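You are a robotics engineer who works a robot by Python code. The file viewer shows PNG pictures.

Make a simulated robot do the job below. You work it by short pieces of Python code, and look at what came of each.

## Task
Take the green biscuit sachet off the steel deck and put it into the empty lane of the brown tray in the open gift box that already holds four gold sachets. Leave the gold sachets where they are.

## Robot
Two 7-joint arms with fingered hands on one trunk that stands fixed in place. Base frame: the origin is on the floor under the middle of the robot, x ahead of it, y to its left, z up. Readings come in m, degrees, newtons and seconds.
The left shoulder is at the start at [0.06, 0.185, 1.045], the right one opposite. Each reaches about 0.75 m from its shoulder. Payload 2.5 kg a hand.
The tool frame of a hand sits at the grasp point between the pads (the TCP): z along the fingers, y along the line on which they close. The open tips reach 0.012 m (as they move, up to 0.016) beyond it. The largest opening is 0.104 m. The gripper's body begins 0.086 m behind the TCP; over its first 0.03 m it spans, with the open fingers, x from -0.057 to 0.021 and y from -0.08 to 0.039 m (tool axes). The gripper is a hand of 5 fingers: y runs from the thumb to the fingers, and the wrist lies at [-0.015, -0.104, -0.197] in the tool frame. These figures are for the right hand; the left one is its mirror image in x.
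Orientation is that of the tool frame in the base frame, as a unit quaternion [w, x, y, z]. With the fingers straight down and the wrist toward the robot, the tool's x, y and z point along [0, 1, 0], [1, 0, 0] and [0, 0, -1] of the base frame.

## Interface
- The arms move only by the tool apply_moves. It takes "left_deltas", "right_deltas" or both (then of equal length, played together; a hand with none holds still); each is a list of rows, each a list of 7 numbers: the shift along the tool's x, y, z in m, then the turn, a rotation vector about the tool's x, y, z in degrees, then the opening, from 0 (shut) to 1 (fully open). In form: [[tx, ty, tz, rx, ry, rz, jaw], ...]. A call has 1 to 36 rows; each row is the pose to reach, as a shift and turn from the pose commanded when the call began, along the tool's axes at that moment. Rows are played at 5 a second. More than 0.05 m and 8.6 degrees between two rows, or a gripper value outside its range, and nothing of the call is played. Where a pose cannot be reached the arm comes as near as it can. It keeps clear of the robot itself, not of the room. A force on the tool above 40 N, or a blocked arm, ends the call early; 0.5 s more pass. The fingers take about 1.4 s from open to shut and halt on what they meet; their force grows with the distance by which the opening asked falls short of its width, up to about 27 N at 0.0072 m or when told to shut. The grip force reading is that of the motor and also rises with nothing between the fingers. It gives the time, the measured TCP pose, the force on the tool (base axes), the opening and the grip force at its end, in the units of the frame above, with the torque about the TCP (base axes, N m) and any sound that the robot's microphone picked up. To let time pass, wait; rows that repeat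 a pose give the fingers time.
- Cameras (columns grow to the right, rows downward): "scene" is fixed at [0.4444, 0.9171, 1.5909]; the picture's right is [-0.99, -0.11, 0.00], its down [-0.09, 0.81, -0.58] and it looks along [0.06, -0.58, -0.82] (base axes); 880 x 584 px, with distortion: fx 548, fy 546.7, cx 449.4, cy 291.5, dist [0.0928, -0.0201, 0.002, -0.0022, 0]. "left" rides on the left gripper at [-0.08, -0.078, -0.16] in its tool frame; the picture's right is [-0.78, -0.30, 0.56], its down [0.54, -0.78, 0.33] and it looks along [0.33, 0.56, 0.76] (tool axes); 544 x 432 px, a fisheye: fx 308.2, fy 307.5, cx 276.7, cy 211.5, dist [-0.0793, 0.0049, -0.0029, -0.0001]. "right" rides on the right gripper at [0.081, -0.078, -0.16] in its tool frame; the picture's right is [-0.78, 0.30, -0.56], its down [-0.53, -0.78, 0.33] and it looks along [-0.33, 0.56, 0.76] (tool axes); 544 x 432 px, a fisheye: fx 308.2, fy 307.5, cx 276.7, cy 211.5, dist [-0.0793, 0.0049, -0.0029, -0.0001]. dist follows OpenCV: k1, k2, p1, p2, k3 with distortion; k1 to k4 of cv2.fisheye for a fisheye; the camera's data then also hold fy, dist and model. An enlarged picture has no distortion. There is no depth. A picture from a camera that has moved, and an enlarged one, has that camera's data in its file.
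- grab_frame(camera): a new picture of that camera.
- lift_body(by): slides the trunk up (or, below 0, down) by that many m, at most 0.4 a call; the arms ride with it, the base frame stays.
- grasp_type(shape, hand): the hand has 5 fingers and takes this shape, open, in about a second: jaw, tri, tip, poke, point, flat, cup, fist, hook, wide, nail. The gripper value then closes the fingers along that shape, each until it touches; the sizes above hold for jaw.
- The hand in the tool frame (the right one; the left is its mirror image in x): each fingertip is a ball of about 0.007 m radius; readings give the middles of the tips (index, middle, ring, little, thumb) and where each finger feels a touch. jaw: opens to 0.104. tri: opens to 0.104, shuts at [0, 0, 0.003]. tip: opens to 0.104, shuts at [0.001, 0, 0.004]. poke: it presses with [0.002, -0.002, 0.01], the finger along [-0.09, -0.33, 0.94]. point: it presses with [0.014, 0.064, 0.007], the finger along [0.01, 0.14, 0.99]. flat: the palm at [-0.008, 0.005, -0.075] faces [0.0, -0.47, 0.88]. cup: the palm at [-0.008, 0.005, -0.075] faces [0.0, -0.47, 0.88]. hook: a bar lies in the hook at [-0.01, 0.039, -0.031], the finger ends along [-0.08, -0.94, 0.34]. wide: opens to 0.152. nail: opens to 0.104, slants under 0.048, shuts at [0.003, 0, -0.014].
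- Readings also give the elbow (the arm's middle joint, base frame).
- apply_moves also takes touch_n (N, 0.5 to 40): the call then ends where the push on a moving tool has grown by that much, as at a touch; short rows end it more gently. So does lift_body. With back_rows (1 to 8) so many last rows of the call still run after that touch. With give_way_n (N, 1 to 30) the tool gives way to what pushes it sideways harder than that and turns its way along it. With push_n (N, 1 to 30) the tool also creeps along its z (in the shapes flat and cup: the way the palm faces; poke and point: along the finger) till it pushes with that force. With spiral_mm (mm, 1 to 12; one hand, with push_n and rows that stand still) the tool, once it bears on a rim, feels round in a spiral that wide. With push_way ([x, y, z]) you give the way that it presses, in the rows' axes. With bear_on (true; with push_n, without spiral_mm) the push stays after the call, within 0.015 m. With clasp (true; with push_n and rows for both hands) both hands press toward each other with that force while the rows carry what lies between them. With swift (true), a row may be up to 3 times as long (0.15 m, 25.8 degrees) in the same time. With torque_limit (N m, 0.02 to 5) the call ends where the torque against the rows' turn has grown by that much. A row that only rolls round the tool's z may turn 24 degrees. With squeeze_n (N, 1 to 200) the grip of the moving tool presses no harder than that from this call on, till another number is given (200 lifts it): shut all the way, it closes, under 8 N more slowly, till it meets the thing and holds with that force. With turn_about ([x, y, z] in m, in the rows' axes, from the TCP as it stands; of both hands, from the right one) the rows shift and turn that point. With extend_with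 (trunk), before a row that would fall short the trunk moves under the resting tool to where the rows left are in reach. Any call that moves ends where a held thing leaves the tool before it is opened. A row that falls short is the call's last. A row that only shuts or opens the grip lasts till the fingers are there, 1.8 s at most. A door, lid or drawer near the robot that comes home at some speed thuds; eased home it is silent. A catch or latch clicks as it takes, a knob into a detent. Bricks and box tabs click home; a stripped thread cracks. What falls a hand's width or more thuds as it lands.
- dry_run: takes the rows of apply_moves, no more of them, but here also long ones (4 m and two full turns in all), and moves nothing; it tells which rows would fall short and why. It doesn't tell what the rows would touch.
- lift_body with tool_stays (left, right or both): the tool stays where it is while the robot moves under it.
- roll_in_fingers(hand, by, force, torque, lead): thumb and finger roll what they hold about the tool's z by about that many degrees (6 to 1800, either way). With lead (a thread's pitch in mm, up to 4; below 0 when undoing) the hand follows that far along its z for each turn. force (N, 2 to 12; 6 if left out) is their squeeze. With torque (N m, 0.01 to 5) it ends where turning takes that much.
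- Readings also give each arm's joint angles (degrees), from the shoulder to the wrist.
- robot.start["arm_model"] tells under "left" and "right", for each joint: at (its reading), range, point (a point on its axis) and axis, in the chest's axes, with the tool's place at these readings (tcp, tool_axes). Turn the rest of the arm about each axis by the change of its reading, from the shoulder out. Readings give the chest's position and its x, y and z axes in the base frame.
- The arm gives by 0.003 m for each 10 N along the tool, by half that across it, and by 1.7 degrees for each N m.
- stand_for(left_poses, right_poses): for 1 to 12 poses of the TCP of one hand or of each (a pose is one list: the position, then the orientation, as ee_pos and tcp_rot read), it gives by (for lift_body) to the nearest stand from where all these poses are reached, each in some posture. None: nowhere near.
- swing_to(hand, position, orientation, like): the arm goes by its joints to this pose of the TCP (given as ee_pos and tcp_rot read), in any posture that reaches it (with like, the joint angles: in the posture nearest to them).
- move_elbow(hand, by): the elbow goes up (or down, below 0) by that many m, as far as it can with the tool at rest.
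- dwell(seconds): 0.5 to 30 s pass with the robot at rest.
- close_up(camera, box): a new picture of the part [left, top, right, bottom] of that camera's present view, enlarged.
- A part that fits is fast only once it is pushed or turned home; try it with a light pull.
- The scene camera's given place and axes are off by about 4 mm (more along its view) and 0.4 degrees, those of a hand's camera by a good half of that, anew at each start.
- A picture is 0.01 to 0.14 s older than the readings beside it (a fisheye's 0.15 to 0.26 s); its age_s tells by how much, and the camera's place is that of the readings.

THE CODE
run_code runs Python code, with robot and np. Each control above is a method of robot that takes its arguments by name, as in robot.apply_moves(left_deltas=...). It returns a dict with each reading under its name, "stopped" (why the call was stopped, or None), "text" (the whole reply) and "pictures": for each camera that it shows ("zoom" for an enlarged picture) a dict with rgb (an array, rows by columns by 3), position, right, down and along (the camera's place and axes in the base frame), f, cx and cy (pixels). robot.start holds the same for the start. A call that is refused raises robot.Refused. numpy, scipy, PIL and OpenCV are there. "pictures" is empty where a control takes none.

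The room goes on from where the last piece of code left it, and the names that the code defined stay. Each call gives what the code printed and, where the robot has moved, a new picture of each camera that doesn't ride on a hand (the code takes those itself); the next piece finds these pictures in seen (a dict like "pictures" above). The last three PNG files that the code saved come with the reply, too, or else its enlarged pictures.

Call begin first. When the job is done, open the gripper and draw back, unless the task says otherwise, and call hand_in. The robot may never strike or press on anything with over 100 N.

Request:
begin()

```text
The code runs in /workdir/runs/start0.
t: 0.0
left_ee_pos: [0.3295, 0.3719, 0.9957]
left_tcp_rot: [-0.001, 0.708, 0.707, -0.001]
left_wrist_force: [0.5, -0.8, -0.2]
left_moment: [0.01, 0.02, 0.0]
left_finger_gap: 0.1035
left_grip_force: 0.1
left_shape: jaw
left_fingertips: [[-0.0064, 0.0582, 0.0028], [0.0115, 0.059, 0.0039], [0.0276, 0.0593, -0.0006], [0.0431, 0.0575, -0.0195], [0.0002, -0.0593, 0.0019]]
left_joint angles: [-19.4, 79.5, 65.8, 119.8, 89.3, -100.5, 20.4]
left_elbow: [0.0559, 0.4534, 1.0134]
right_ee_pos: [0.4542, 0.0672, 1.0313]
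right_tcp_rot: [0.0, 0.707, 0.708, 0.0]
right_wrist_force: [-0.3, -0.4, 0.2]
right_moment: [0.01, 0.0, -0.02]
right_finger_gap: 0.1038
right_grip_force: 0.0
right_shape: jaw
right_fingertips: [[0.0063, 0.0581, 0.0027], [-0.0109, 0.0589, 0.0039], [-0.0286, 0.059, -0.0001], [-0.0431, 0.0571, -0.0195], [0.0003, -0.0589, 0.0018]]
right_joint angles: [124.2, 6.6, -92.0, 85.0, -92.6, 87.3, -101.5]
right_elbow: [0.2832, -0.1942, 1.1971]
trunk travel left (down, up): [-0.6, 0.25]
chest position: [0.003, 0.0027, 1.0446]
chest axes: [[1.0, 0.0004, -0.0029], [-0.0004, 1.0, -0.0022], [0.0029, 0.0022, 1.0]]
at 0 s; pictures: scene
```

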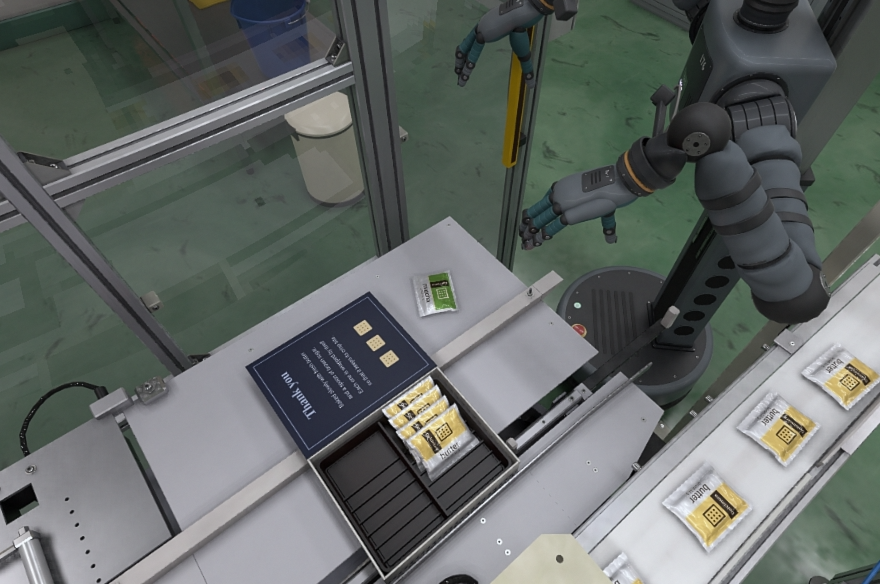

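```python
from PIL import Image
print(robot.start.keys())
a=robot.close_up(camera="scene", box=[290,340,540,584])
Image.fromarray(a['pictures']['zoom']['rgb']).save('z1.png')
for k,v in a['pictures']['zoom'].items():
    print(k, v if k!='rgb' else v.shape)
a=robot.close_up(camera="scene", box=[380,245,500,335])
Image.fromarray(a['pictures']['zoom']['rgb']).save('z2.png')
l=robot.grab_frame(camera="left"); r=robot.grab_frame(camera="right")
Image.fromarray(np.hstack([l['pictures']['left']['rgb'],r['pictures']['right']['rgb']])).save('h.png')
for k,v in l['pictures']['left'].items():
    print(k, v if k!='rgb' else v.shape)
print(robot.start['arm_model'])
```

```text
dict_keys(['stopped', 'text', 't', 'left_ee_pos', 'left_tcp_rot', 'left_wrist_force', 'left_moment', 'left_finger_gap', 'left_grip_force', 'left_shape', 'left_fingertips', 'left_joint angles', 'left_elbow', 'right_ee_pos', 'right_tcp_rot', 'right_wrist_force', 'right_moment', 'right_finger_gap', 'right_grip_force', 'right_shape', 'right_fingertips', 'right_joint angles', 'right_elbow', 'trunk travel left (down, up)', 'chest position', 'chest axes', 'pictures', 'arm_model'])
position [0.4444 0.9171 1.5909]
right [-0.9938 -0.111   0.    ]
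down [-0.0905  0.8104 -0.5788]
along [ 0.0642 -0.5752 -0.8155]
f 1340.2
cx 522.3
cy -117.6
age_s 0.021
rgb (580, 880, 3)
position [0.2533 0.2919 1.1571]
right [-0.2961 -0.7757 -0.5574]
down [-0.7764  0.5354 -0.3326]
along [ 0.5564  0.3342 -0.7607]
f 308.2
cx 276.7
cy 211.5
fy 307.5
dist [-0.0793  0.0049 -0.0029 -0.0001]
model fisheye
age_s 0.231
rgb (432, 544, 3)
{'left': {'at': [-19.43, 79.51, 65.8, 119.84, 89.27, -100.5, 20.43], 'range': [[-66.0, 170.0], [-23.0, 147.0], [-147.0, 147.0], [2.0, 144.0], [-164.0, 164.0], [-115.0, 115.0], [-172.0, 172.0]], 'point': [[0.057, 0.1225, 0.0004], [0.057, 0.1827, 0.0005], [0.0521, 0.2623, -0.0132], [0.0544, 0.4515, -0.031], [0.111, 0.442, 0.0304], [0.2189, 0.3818, 0.1521], [0.2522, 0.382, 0.1083]], 'axis': [[0.0, -1.0, -0.0022], [0.944, 0.0007, -0.3299], [0.0601, -0.9837, 0.1697], [0.728, -0.0731, -0.6816], [-0.6223, 0.3467, -0.7019], [-0.2784, -0.936, -0.2155], [-0.6059, -0.0029, 0.7955]], 'slides': [False, False, False, False, False, False, False], 'tcp': [0.3243, 0.3676, -0.0447], 'tool_axes': [[0.0008, 1.0, 0.0043], [1.0, -0.0008, 0.0052], [0.0052, 0.0043, -1.0]]}, 'right': {'at': [124.25, 6.61, -92.02, 85.01, -92.57, 87.31, -101.48], 'range': [[-66.0, 170.0], [-23.0, 147.0], [-147.0, 147.0], [2.0, 144.0], [-164.0, 164.0], [-115.0, 115.0], [-172.0, 172.0]], 'point': [[0.057, -0.1271, -0.0002], [0.057, -0.1873, -0.0003], [0.1234, -0.1968, 0.0452], [0.2806, -0.1989, 0.152], [0.3118, -0.1231, 0.1702], [0.344, 0.0467, 0.1852], [0.3773, 0.0469, 0.1414]], 'axis': [[0.0, -1.0, -0.0022], [0.5651, 0.0018, -0.825], [0.8195, -0.1163, 0.5611], [-0.5614, 0.0331, 0.8268], [0.1855, 0.9788, 0.0868], [-0.7804, 0.2004, -0.5923], [0.6052, 0.0038, -0.7961]], 'slides': [False, False, False, False, False, False, False], 'tcp': [0.4492, 0.0625, -0.0115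], 'tool_axes': [[-0.0012, 1.0, 0.0038], [1.0, 0.0012, 0.0042], [0.0042, 0.0038, -1.0]]}}
at 0 s; pictures: z1.png, z2.png, h.png
```

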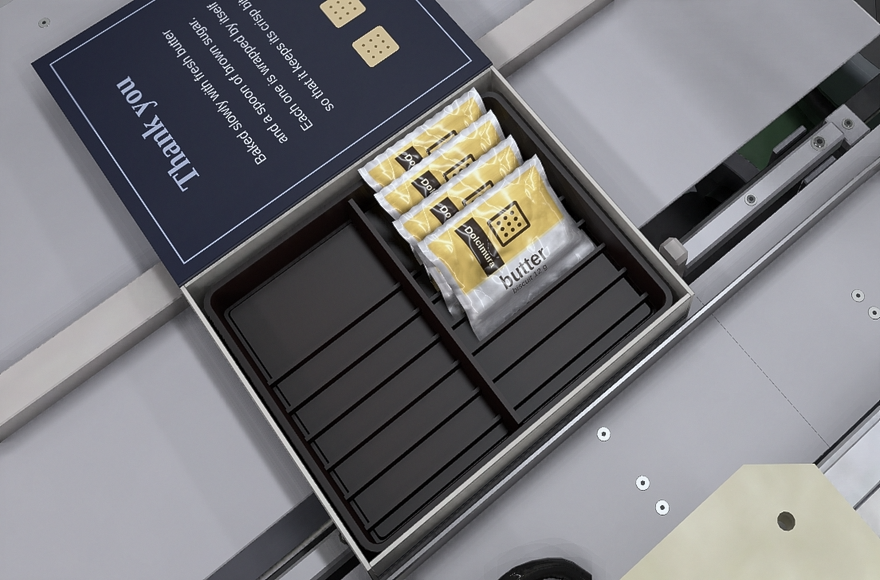

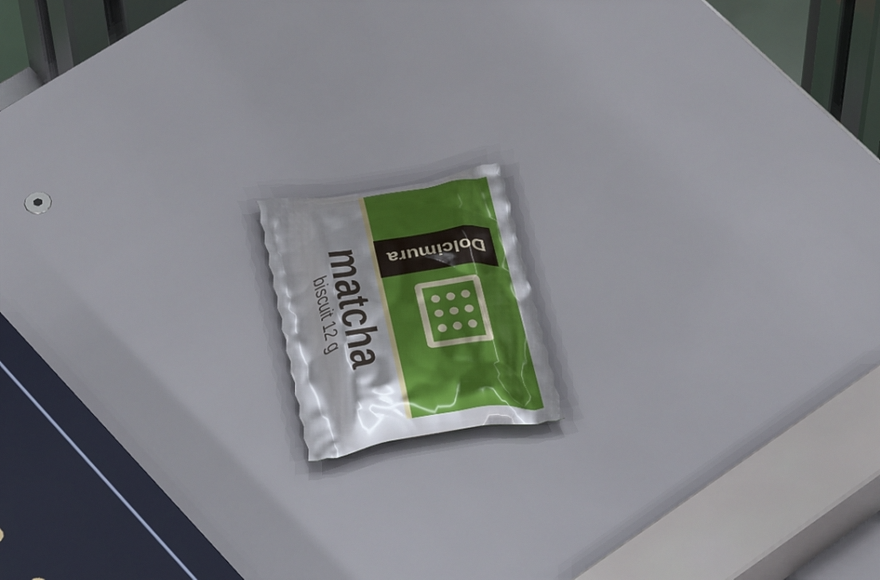

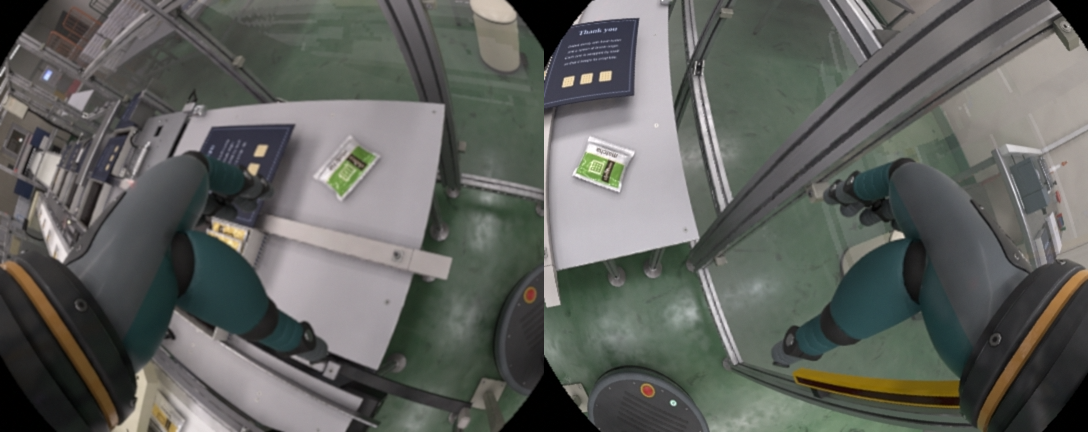

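```python
import cv2
from scipy.spatial.transform import Rotation as Rot
np.set_printoptions(precision=4, suppress=True)
def Rm(p): return np.array([p['right'],p['down'],p['along']],float).T
def ray(p,uv):
    K=np.array([[p['f'],0,p['cx']],[0,p.get('fy',p['f']),p['cy']],[0,0,1]],float)
    pt=np.array(uv,float).reshape(1,1,2)
    if p.get('model')=='fisheye':
        n=cv2.fisheye.undistortPoints(pt,K,np.array(p['dist'],float).reshape(4,1)).ravel()
    elif 'dist' in p:
        n=cv2.undistortPoints(pt,K,np.array(p['dist'],float)).ravel()
    else:
        n=np.array([(uv[0]-K[0,2])/K[0,0],(uv[1]-K[1,2])/K[1,1]])
    d=Rm(p)@np.array([n[0],n[1],1.]); return np.array(p['position'],float), d/np.linalg.norm(d)
def proj(p,X):
    X=np.atleast_2d(np.array(X,float)); c=(X-np.array(p['position']))@Rm(p)
    K=np.array([[p['f'],0,p['cx']],[0,p.get('fy',p['f']),p['cy']],[0,0,1]],float)
    if p.get('model')=='fisheye':
        u,_=cv2.fisheye.projectPoints(c.reshape(-1,1,3),np.zeros(3),np.zeros(3),K,np.array(p['dist'],float).reshape(4,1))
    else:
        u,_=cv2.projectPoints(c.reshape(-1,1,3),np.zeros(3),np.zeros(3),K,np.array(p.get('dist',[0,0,0,0,0]),float))
    return u.reshape(-1,2)
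def tri(*obs):
    A=np.zeros((3,3));b=np.zeros(3);rs=[ray(p,uv) for p,uv in obs]
    for o,d in rs:
        M=np.eye(3)-np.outer(d,d);A+=M;b+=M@o
    X=np.linalg.solve(A,b)
    return X,[round(float(np.linalg.norm(np.cross(X-o,d))),4) for o,d in rs]
def onz(p,uv,z):
    o,d=ray(p,uv); return o+d*(z-o[2])/d[2]
def zoom(cam,box,name=None):
    p=robot.close_up(camera=cam,box=box)['pictures']['zoom']
    if name: Image.fromarray(p['rgb']).save(name)
    return p
S0=robot.start['pictures']['scene']; print({k:v for k,v in S0.items() if k!='rgb'})
L0=l['pictures']['left'];R0=r['pictures']['right']
ZS_g=a['pictures']['zoom']
ZS_b=zoom('scene',[290,340,540,584])
ZL0=zoom('left',[190,95,460,310],'z1.png')
ZR0=zoom('right',[0,10,190,260],'z2.png')
ZS1=zoom('scene',[230,205,610,460],'z3.png')
```

```text
{'position': array([0.4444, 0.9171, 1.5909]), 'right': array([-0.9938, -0.111 ,  0.    ]), 'down': array([-0.0905,  0.8104, -0.5788]), 'along': array([ 0.0642, -0.5752, -0.8155]), 'f': 548.0, 'cx': 449.4, 'cy': 291.5, 'fy': 546.7, 'dist': array([ 0.0928, -0.0201,  0.002 , -0.0022,  0.    ]), 'model': 'radial', 'age_s': 0.021}
at 0 s; pictures: z1.png, z2.png, z3.png
```

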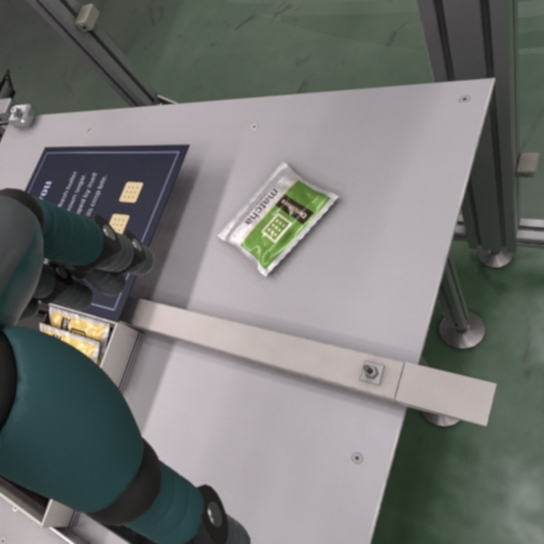

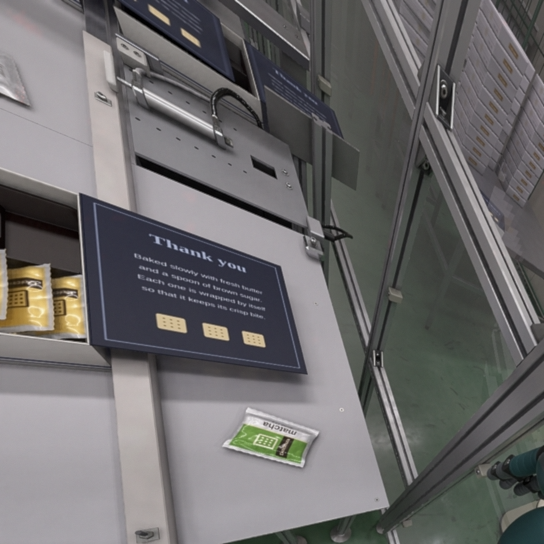

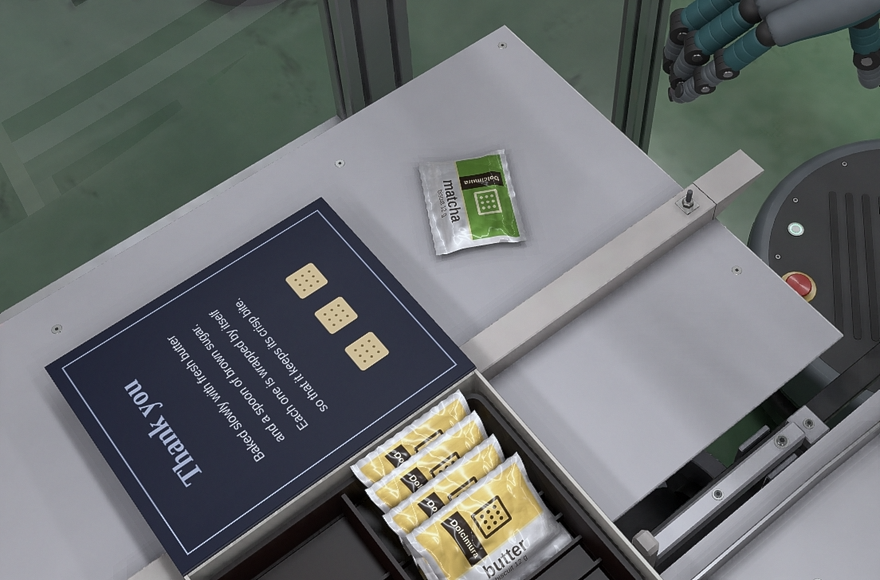

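```python
pts={'A':[(ZS_g,(260,200)),(ZL0,(284,162)),(ZR0,(319,432))],
'B':[(ZS_g,(499,165)),(ZL0,(339,197)),(ZR0,(303,467))],
'C':[(ZS_g,(560,421)),(ZL0,(266,277)),(ZR0,(223,446))],
'D':[(ZS_g,(309,461)),(ZL0,(218,236)),(ZR0,(247,408))],
's1':[(ZS1,(503,45)),(ZL0,(464,99)),(ZR0,(377,501))],
's2':[(ZS1,(340,163)),(ZL0,(254,126)),(ZR0,(342,409))],
's3':[(ZS1,(737,270)),(ZL0,(357,458))],
'lid1':[(ZS1,(322,198)),(ZL0,(190,144)),(ZR0,(307,374))],
'lid2':[(ZS1,(45,368)),(ZL0,(45,147)),(ZR0,(281,265))],
'h1':[(ZS1,(476,370)),(ZL0,(120,321)),(ZR0,(89,345))],
'h2':[(ZS1,(186,578)),(ZR0,(79,193))],
'rail':[(ZS1,(764,169)),(ZL0,(487,426))],
}
P={}
for k,v in pts.items():
    P[k],e=tri(*v); print(k,P[k],e)
```

```text
A [0.588  0.2931 0.7514] [0.0035, 0.0047, 0.0022]
B [0.519  0.2717 0.7505] [0.0036, 0.0043, 0.0017]
C [0.491  0.3622 0.7504] [0.0028, 0.0038, 0.0017]
D [0.5597 0.3844 0.7521] [0.0027, 0.0046, 0.0026]
s1 [0.5327 0.148  0.7454] [0.0035, 0.0056, 0.0039]
s2 [0.6558 0.2973 0.7474] [0.0048, 0.0048, 0.0019]
s3 [0.3216 0.3691 0.7455] [0.0025, 0.0025]
lid1 [0.6541 0.3598 0.7844] [0.0047, 0.0056, 0.002]
lid2 [0.8242 0.5305 0.7863] [0.0059, 0.0051, 0.0027]
h1 [0.5135 0.5015 0.7906] [0.0038, 0.0053, 0.0018]
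h2 [0.6811 0.6723 0.7895] [0.0031, 0.0031]
rail [0.3028 0.2827 0.7672] [0.0021, 0.0021]
at 0 s; pictures: none, as the robot has not moved
```

```python
for z in (0.785,0.79):
  print(z)
  for k,uv in {'hl':(181,287),'hr':(492,67),'fr':(692,295),'fl':(370,570),'div_h':(351,200),'div_f':(519,428)}.items():
    print(k,onz(ZS_b,uv,z))
for k,uv in {'rib1a':(268,387),'rib1b':(418,283),'rib6a':(365,530),'rib6b':(505,425)}.items():
    print(k,onz(ZS_b,uv,0.76))
ZS2=zoom('scene',[305,400,465,584],'z1.png')
ZS3=zoom('scene',[370,365,525,500],'z2.png')
ZR1=zoom('right',[0,20,110,130],'z3.png')
```

```text
0.785
hl [0.6804 0.6711 0.785 ]
hr [0.5112 0.502  0.785 ]
fr [0.3718 0.6415 0.785 ]
fl [0.5391 0.8108 0.785 ]
div_h [0.588 0.605 0.785]
div_f [0.4673 0.7293 0.785 ]
0.79
hl [0.6789 0.6726 0.79  ]
hr [0.5108 0.5046 0.79  ]
fr [0.3723 0.6433 0.79  ]
fl [0.5385 0.8114 0.79  ]
div_h [0.5871 0.6069 0.79  ]
div_f [0.4671 0.7304 0.79  ]
rib1a [0.6202 0.7169 0.76  ]
rib1b [0.5406 0.6445 0.76  ]
rib6a [0.5484 0.7877 0.76  ]
rib6b [0.4764 0.7227 0.76  ]
at 0 s; pictures: z1.png, z2.png, z3.png
```

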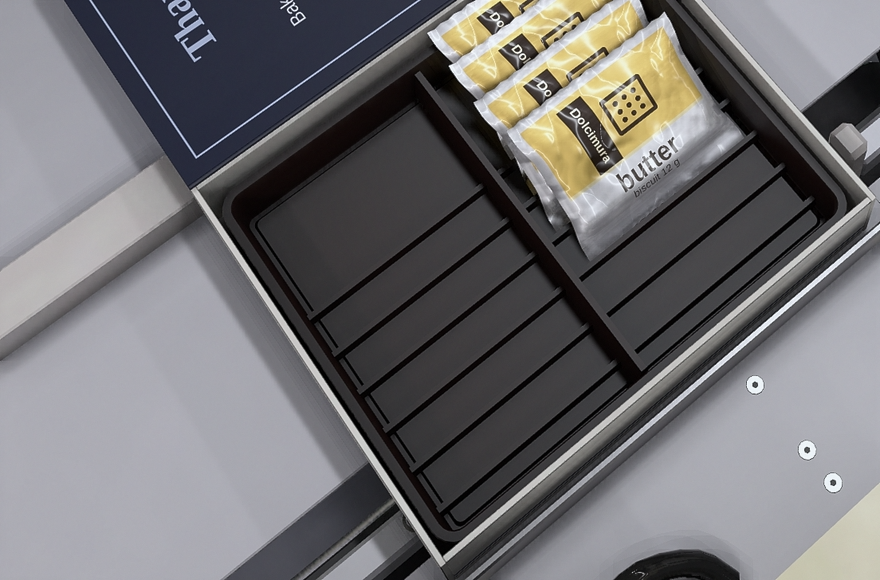

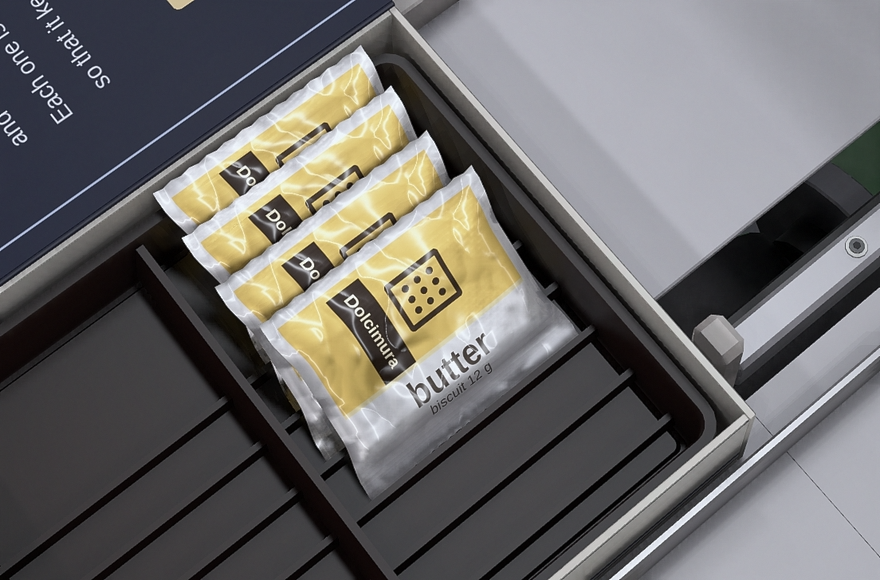

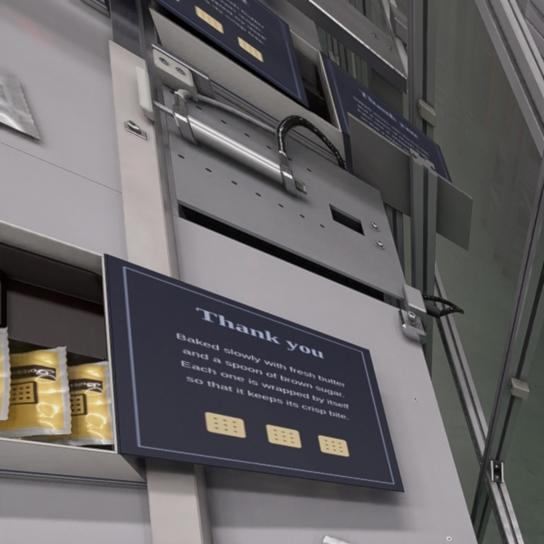

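```python
AM=robot.start['arm_model']
def q2R(q): return Rot.from_quat([q[1],q[2],q[3],q[0]]).as_matrix()
def R2q(R):
    q=Rot.from_matrix(R).as_quat(); return [float(q[3]),float(q[0]),float(q[1]),float(q[2])]
st=dict(robot.start)
def upd(r):
    global st
    st={**st,**r}; return r
def pose(h): return np.array(st[h+'_ee_pos'],float), q2R(st[h+'_tcp_rot'])
U=np.array([1,1,0])/2**.5; V=np.array([-1,1,0])/2**.5; Zv=np.array([0,0,1.]); O=np.array([0.511,0.504,0])
def B(u,v,z): return O+u*U+v*V+z*Zv
def toB(X): X=np.array(X); return np.array([(X-O)@U,(X-O)@V,X[...,2]]).T
def Rtool(yaw,tilt=0,roll=0):
    # yaw: heading of tool y ; tilt: y raised, z swings outward ; roll about tool y
    R0=np.array([[0,1,0],[1,0,0],[0,0,-1.]]).T
    return Rot.from_euler('z',yaw,degrees=True).as_matrix()@R0@Rot.from_euler('x',-tilt,degrees=True).as_matrix()@Rot.from_euler('y',roll,degrees=True).as_matrix()
print(Rtool(0,30))
for u in (0.16,0.17,0.18):
  for tilt in (25,30,35,40,45,50):
    p=B(u,0.098,0.785);R=Rtool(45,tilt)
    w=p+R@np.array([0.015,-0.104,-0.197])
    s=robot.stand_for(left_poses=[list(map(float,p))+R2q(R)])
    print(u,tilt,w,round(np.hypot(w[0]-0.06,w[1]-0.185),3),s.get('by'),s['text'][:100])
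Image.fromarray(S0['rgb']).resize((1760,1168),Image.LANCZOS).save('z1.png')
Image.fromarray(np.hstack([L0['rgb'],R0['rgb']])).resize((2176,864),Image.LANCZOS).save('z2.png')
```

```text
[[ 0.     0.866  0.5  ]
 [ 1.     0.     0.   ]
 [ 0.     0.5   -0.866]]
0.16 25 [0.4187 0.5715 0.9196] 0.527 None by: None
0.16 30 [0.4109 0.5637 0.9036] 0.516 None by: None
0.16 35 [0.4041 0.5569 0.8867] 0.507 None by: None
0.16 40 [0.3984 0.5512 0.8691] 0.499 -0.2 by: -0.2
0.16 45 [0.3937 0.5465 0.8508] 0.492 -0.2 by: -0.2
0.16 50 [0.3903 0.5431 0.832 ] 0.487 -0.2 by: -0.2
0.17 25 [0.4258 0.5786 0.9196] 0.537 None by: None
0.17 30 [0.418  0.5708 0.9036] 0.526 None by: None
0.17 35 [0.4112 0.564  0.8867] 0.517 None by: None
0.17 40 [0.4054 0.5582 0.8691] 0.509 None by: None
0.17 45 [0.4008 0.5536 0.8508] 0.502 None by: None
0.17 50 [0.3973 0.5501 0.832 ] 0.497 -0.2 by: -0.2
0.18 25 [0.4329 0.5857 0.9196] 0.547 None by: None
0.18 30 [0.425  0.5778 0.9036] 0.536 None by: None
0.18 35 [0.4182 0.571  0.8867] 0.527 None by: None
0.18 40 [0.4125 0.5653 0.8691] 0.519 None by: None
0.18 45 [0.4079 0.5607 0.8508] 0.512 None by: None
0.18 50 [0.4044 0.5572 0.832 ] 0.507 None by: None
at 0 s; pictures: scene, z1.png
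```

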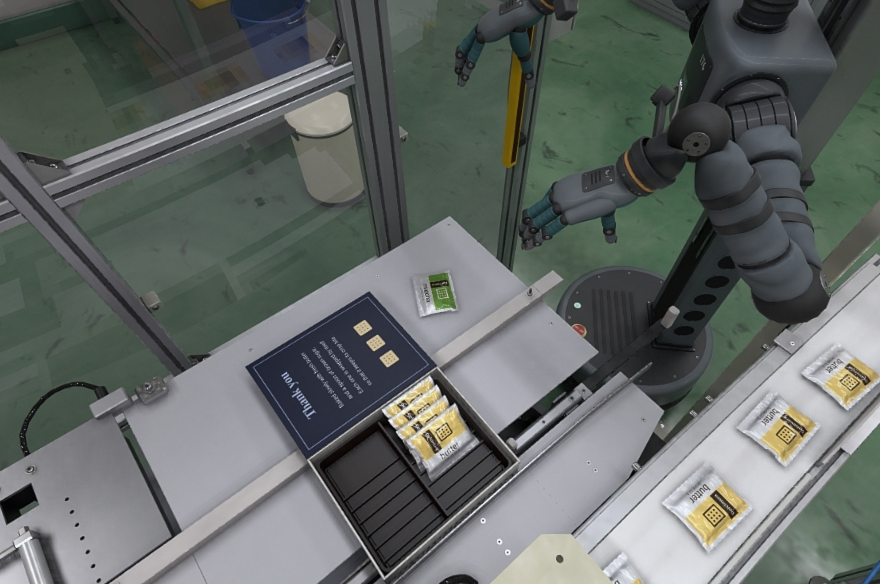

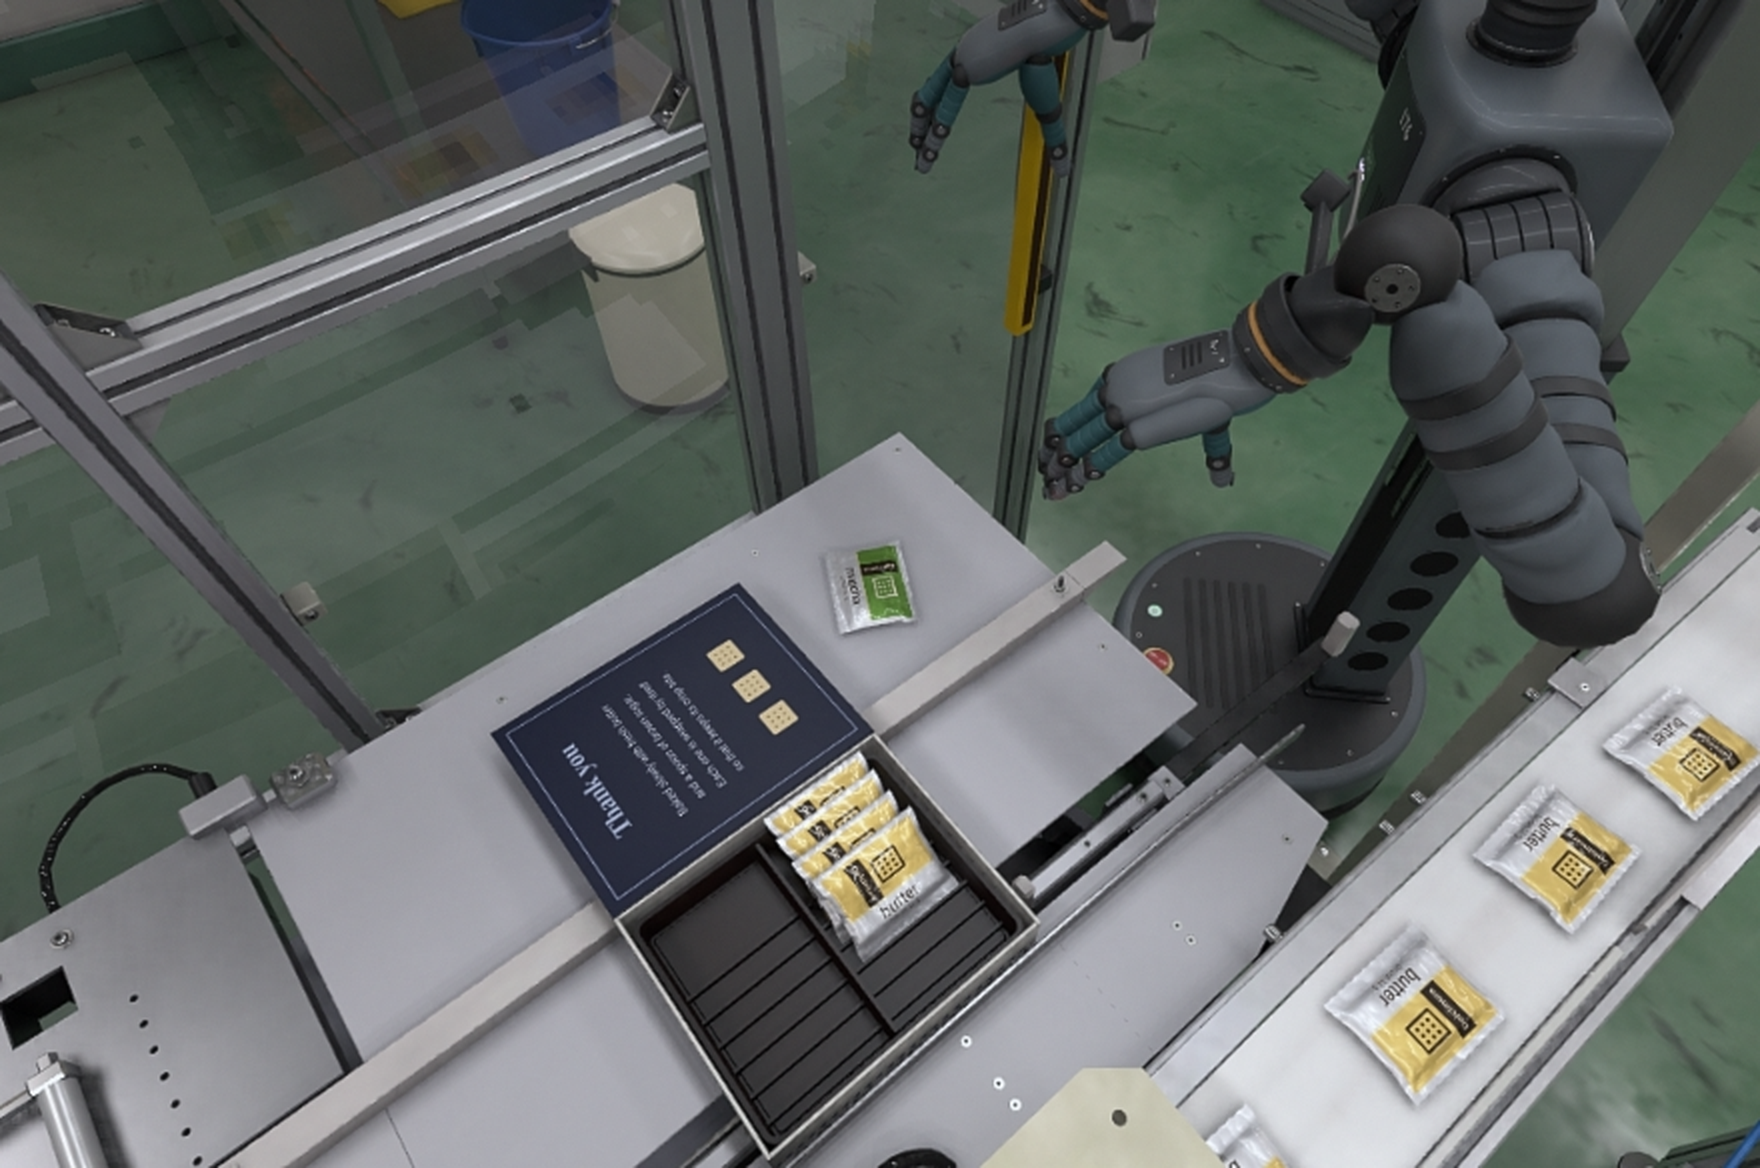

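```python
def fk(h,q):
    m=AM[h]; T=np.eye(4); out=[]
    for i in range(7):
        a=np.array(m['axis'][i]);a=a/np.linalg.norm(a);p=np.array(m['point'][i])
        out.append((T@np.r_[p,1])[:3])
        Rr=Rot.from_rotvec(a*np.radians(q[i]-m['at'][i])).as_matrix()
        Ti=np.eye(4);Ti[:3,:3]=Rr;Ti[:3,3]=p-Rr@p;T=T@Ti
    return (T@np.r_[m['tcp'],1])[:3],T[:3,:3]@np.array(m['tool_axes']).T,out
for e in (2,5,9,15,20,25,30,40):
    q=list(AM['left']['at']);q[3]=e
    _,_,o=fk('left',q);print(e,np.linalg.norm(o[5]-o[1]).round(4))
def rows_to(h,wps,jaw,step=0.03,ang=6,nmin=1):
    p0,R0=pose(h);rows=[];pp,Rp=p0,R0
    for (p,R) in wps:
        p=np.array(p,float);rv=Rot.from_matrix(Rp.T@R).as_rotvec()
        n=max(nmin,int(np.ceil(np.linalg.norm(p-pp)/step)),int(np.ceil(np.degrees(np.linalg.norm(rv))/ang)))
        for i in range(1,n+1):
            s=i/n;pi=pp+(p-pp)*s;Ri=Rp@Rot.from_rotvec(rv*s).as_matrix()
            rows.append([float(x) for x in np.r_[R0.T@(pi-p0),np.degrees(Rot.from_matrix(R0.T@Ri).as_rotvec()),jaw]])
        pp,Rp=p,R
    return rows
def show(h='left'):
    p,R=pose(h)
    print('t',st['t'],'stop',st['stopped'],'p',p,'box',toB(p),'y',R[:,1],'z',R[:,2],'F',st[h+'_wrist_force'],'gap',st[h+'_finger_gap'],'grip',st[h+'_grip_force'],'q',st[h+'_joint angles'],'elbow',st[h+'_elbow'],'chest',st['chest position'])
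def go(h,wps,jaw,step=0.03,ang=6,nmin=1,**kw):
    rows=rows_to(h,wps,jaw,step,ang,nmin)
    r=upd(robot.apply_moves(**{h+'_deltas':rows},**kw));show(h);return r
def dry(h,wps,jaw=1.0,**k):
    r=robot.dry_run(**{h+'_deltas':rows_to(h,wps,jaw,**k)});print(r['text']);return r
dry('left',[(B(0.0,0.15,0.95),Rtool(45,15))])
# posts near the right hand
for name,uv in {'post':(385,200),'post2':(520,150)}.items():
    for z in (0.5,0.75,0.9,1.0): print(name,z,onz(S0,uv,z),toB(onz(S0,uv,z)))
```

```text
2 0.5256
5 0.5262
9 0.5265
15 0.5257
20 0.5239
25 0.5212
30 0.5174
40 0.507
every row is in reach
left fingertips at the last pose, as now bent (base frame): [[0.449, 0.645, 0.965], [0.437, 0.658, 0.964], [0.425, 0.67, 0.968], [0.409, 0.675, 0.985], [0.364, 0.569, 0.935]]
post 0.5 [ 0.7412 -0.1412  0.5   ] [-0.2934 -0.6189  0.5   ]
post 0.75 [0.6732 0.1014 0.75  ] [-0.17   -0.3994  0.75  ]
post 0.9 [0.6323 0.2469 0.9   ] [-0.096  -0.2676  0.9   ]
post 1.0 [0.6051 0.3439 1.    ] [-0.0467 -0.1798  1.    ]
post2 0.5 [ 0.379  -0.3892  0.5   ] [-0.7249 -0.5383  0.5   ]
post2 0.75 [ 0.394  -0.0898  0.75  ] [-0.5026 -0.3372  0.75  ]
post2 0.9 [0.403  0.0898 0.9   ] [-0.3693 -0.2165  0.9   ]
post2 1.0 [0.409  0.2095 1.    ] [-0.2804 -0.1361  1.    ]
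at 0 s; pictures: scene
```

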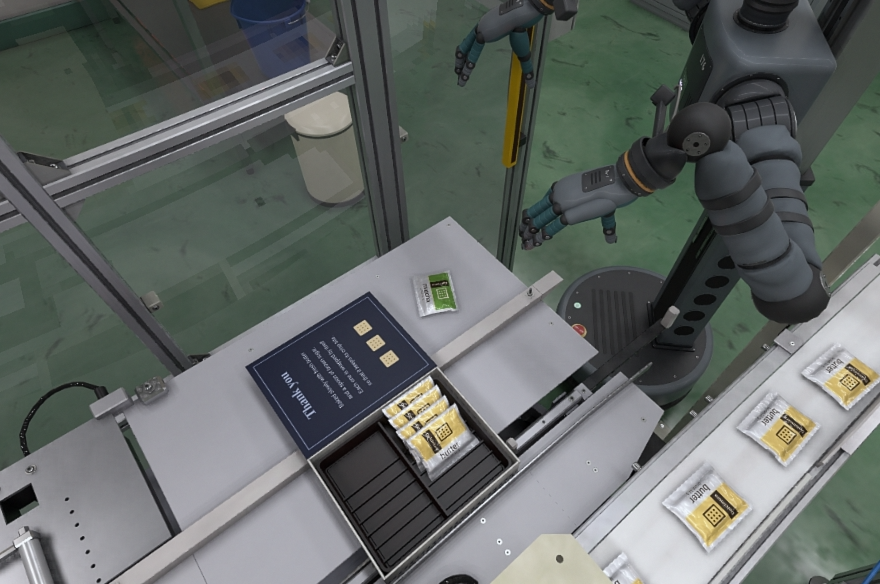

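```python
for k,o in {'block':[(S0,(404,134)),(L0,(462,147)),(R0,(271,188))],'curtain':[(S0,(510,166)),(R0,(253,377))],'bracket':[(S0,(335,50)),(R0,(335,35))]}.items():
    X,e=tri(*o);print(k,X,toB(X),e)
print('right tcp box',toB(pose('right')[0]))
go('left',[(B(0.0,0.15,0.95),Rtool(45,15))],1.0)
robot.dwell(seconds=0.5)
L1=robot.grab_frame(camera='left')['pictures']['left']
Image.fromarray(L1['rgb']).resize((1088,864),Image.LANCZOS).save('z1.png')
```

```text
block [0.5367 0.1148 0.9026] [-0.257  -0.2934  0.9026] [0.0871, 0.1553, 0.0836]
curtain [ 0.4079 -0.198   0.6048] [-0.5693 -0.4235  0.6048] [0.001, 0.001]
bracket [0.7199 0.1026 1.0752] [-0.1361 -0.4316  1.0752] [0.0063, 0.0063]
right tcp box [-0.349  -0.2687  1.0313]
t 3.0 stop None p [0.4043 0.6083 0.951 ] box [-0.0017  0.1492  0.951 ] y [0.6795 0.6869 0.2578] z [ 0.1822  0.1824 -0.9662] F [0.4, 1.2, -0.4] gap 0.1037 grip 0.0 q [-24.0, 79.5, 50.3, 90.0, 50.0, -72.0, 34.2] elbow [0.0602, 0.4551, 1.0101] chest [0.0031, 0.0023, 1.0458]
at 4 s; pictures: scene, z1.png
```

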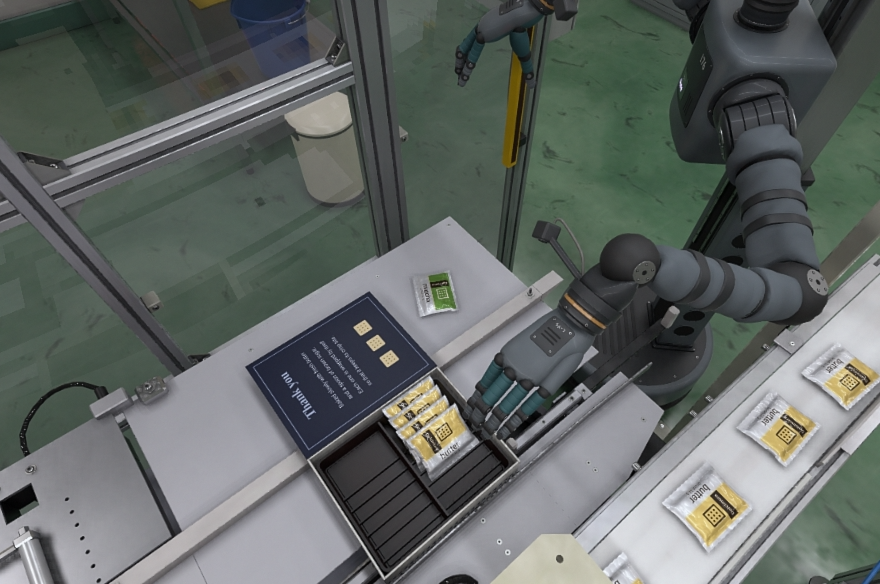

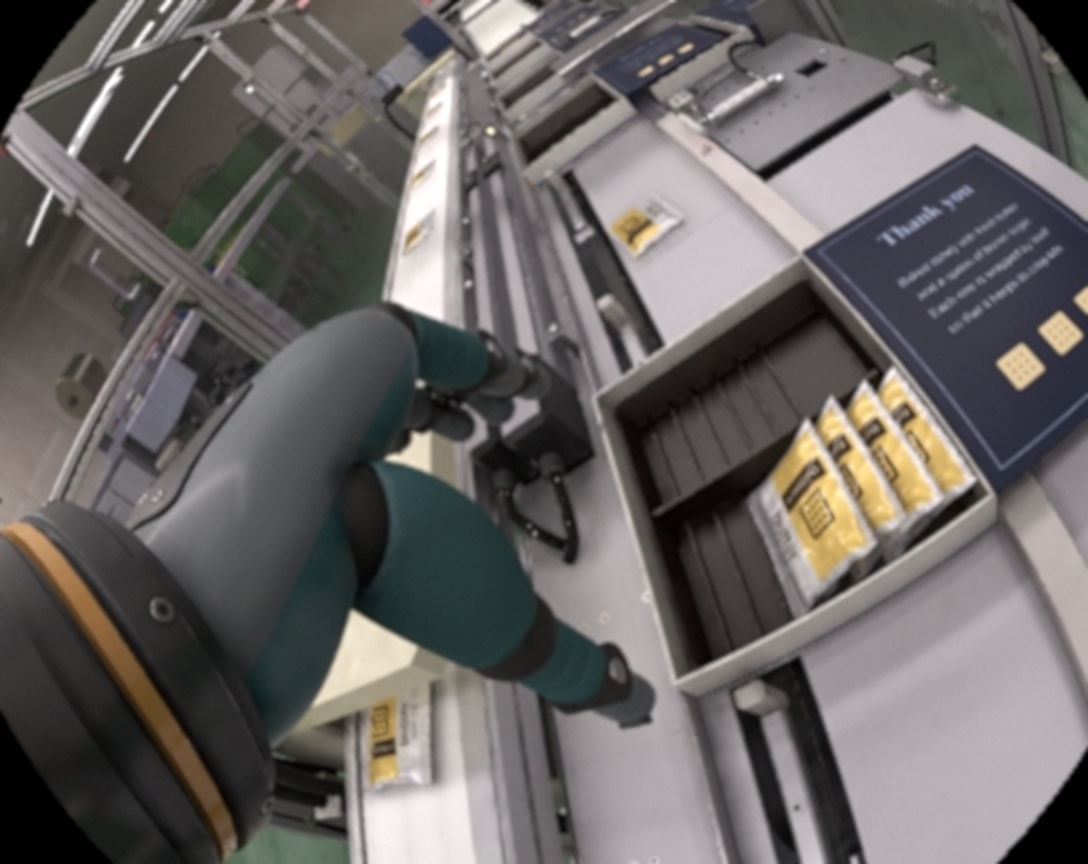

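```python
ZL1=zoom('left',[290,115,510,355])
Image.fromarray(ZL1['rgb']).resize((1088,1088),Image.LANCZOS).save('z1.png')
ZL1b=zoom('left',[295,130,445,280])
im=ZL1b['rgb'].astype(float)/255
Image.fromarray((np.clip(im**0.55,0,1)*255).astype(np.uint8)).resize((1088,1088),Image.LANCZOS).save('z2.png')
im=ZS2['rgb'].astype(float)/255
Image.fromarray((np.clip(im**0.55,0,1)*255).astype(np.uint8)).save('z3.png')
print(ZL1['rgb'].shape)
```

```text
(544, 544, 3)
at 4 s; pictures: z1.png, z2.png, z3.png
```

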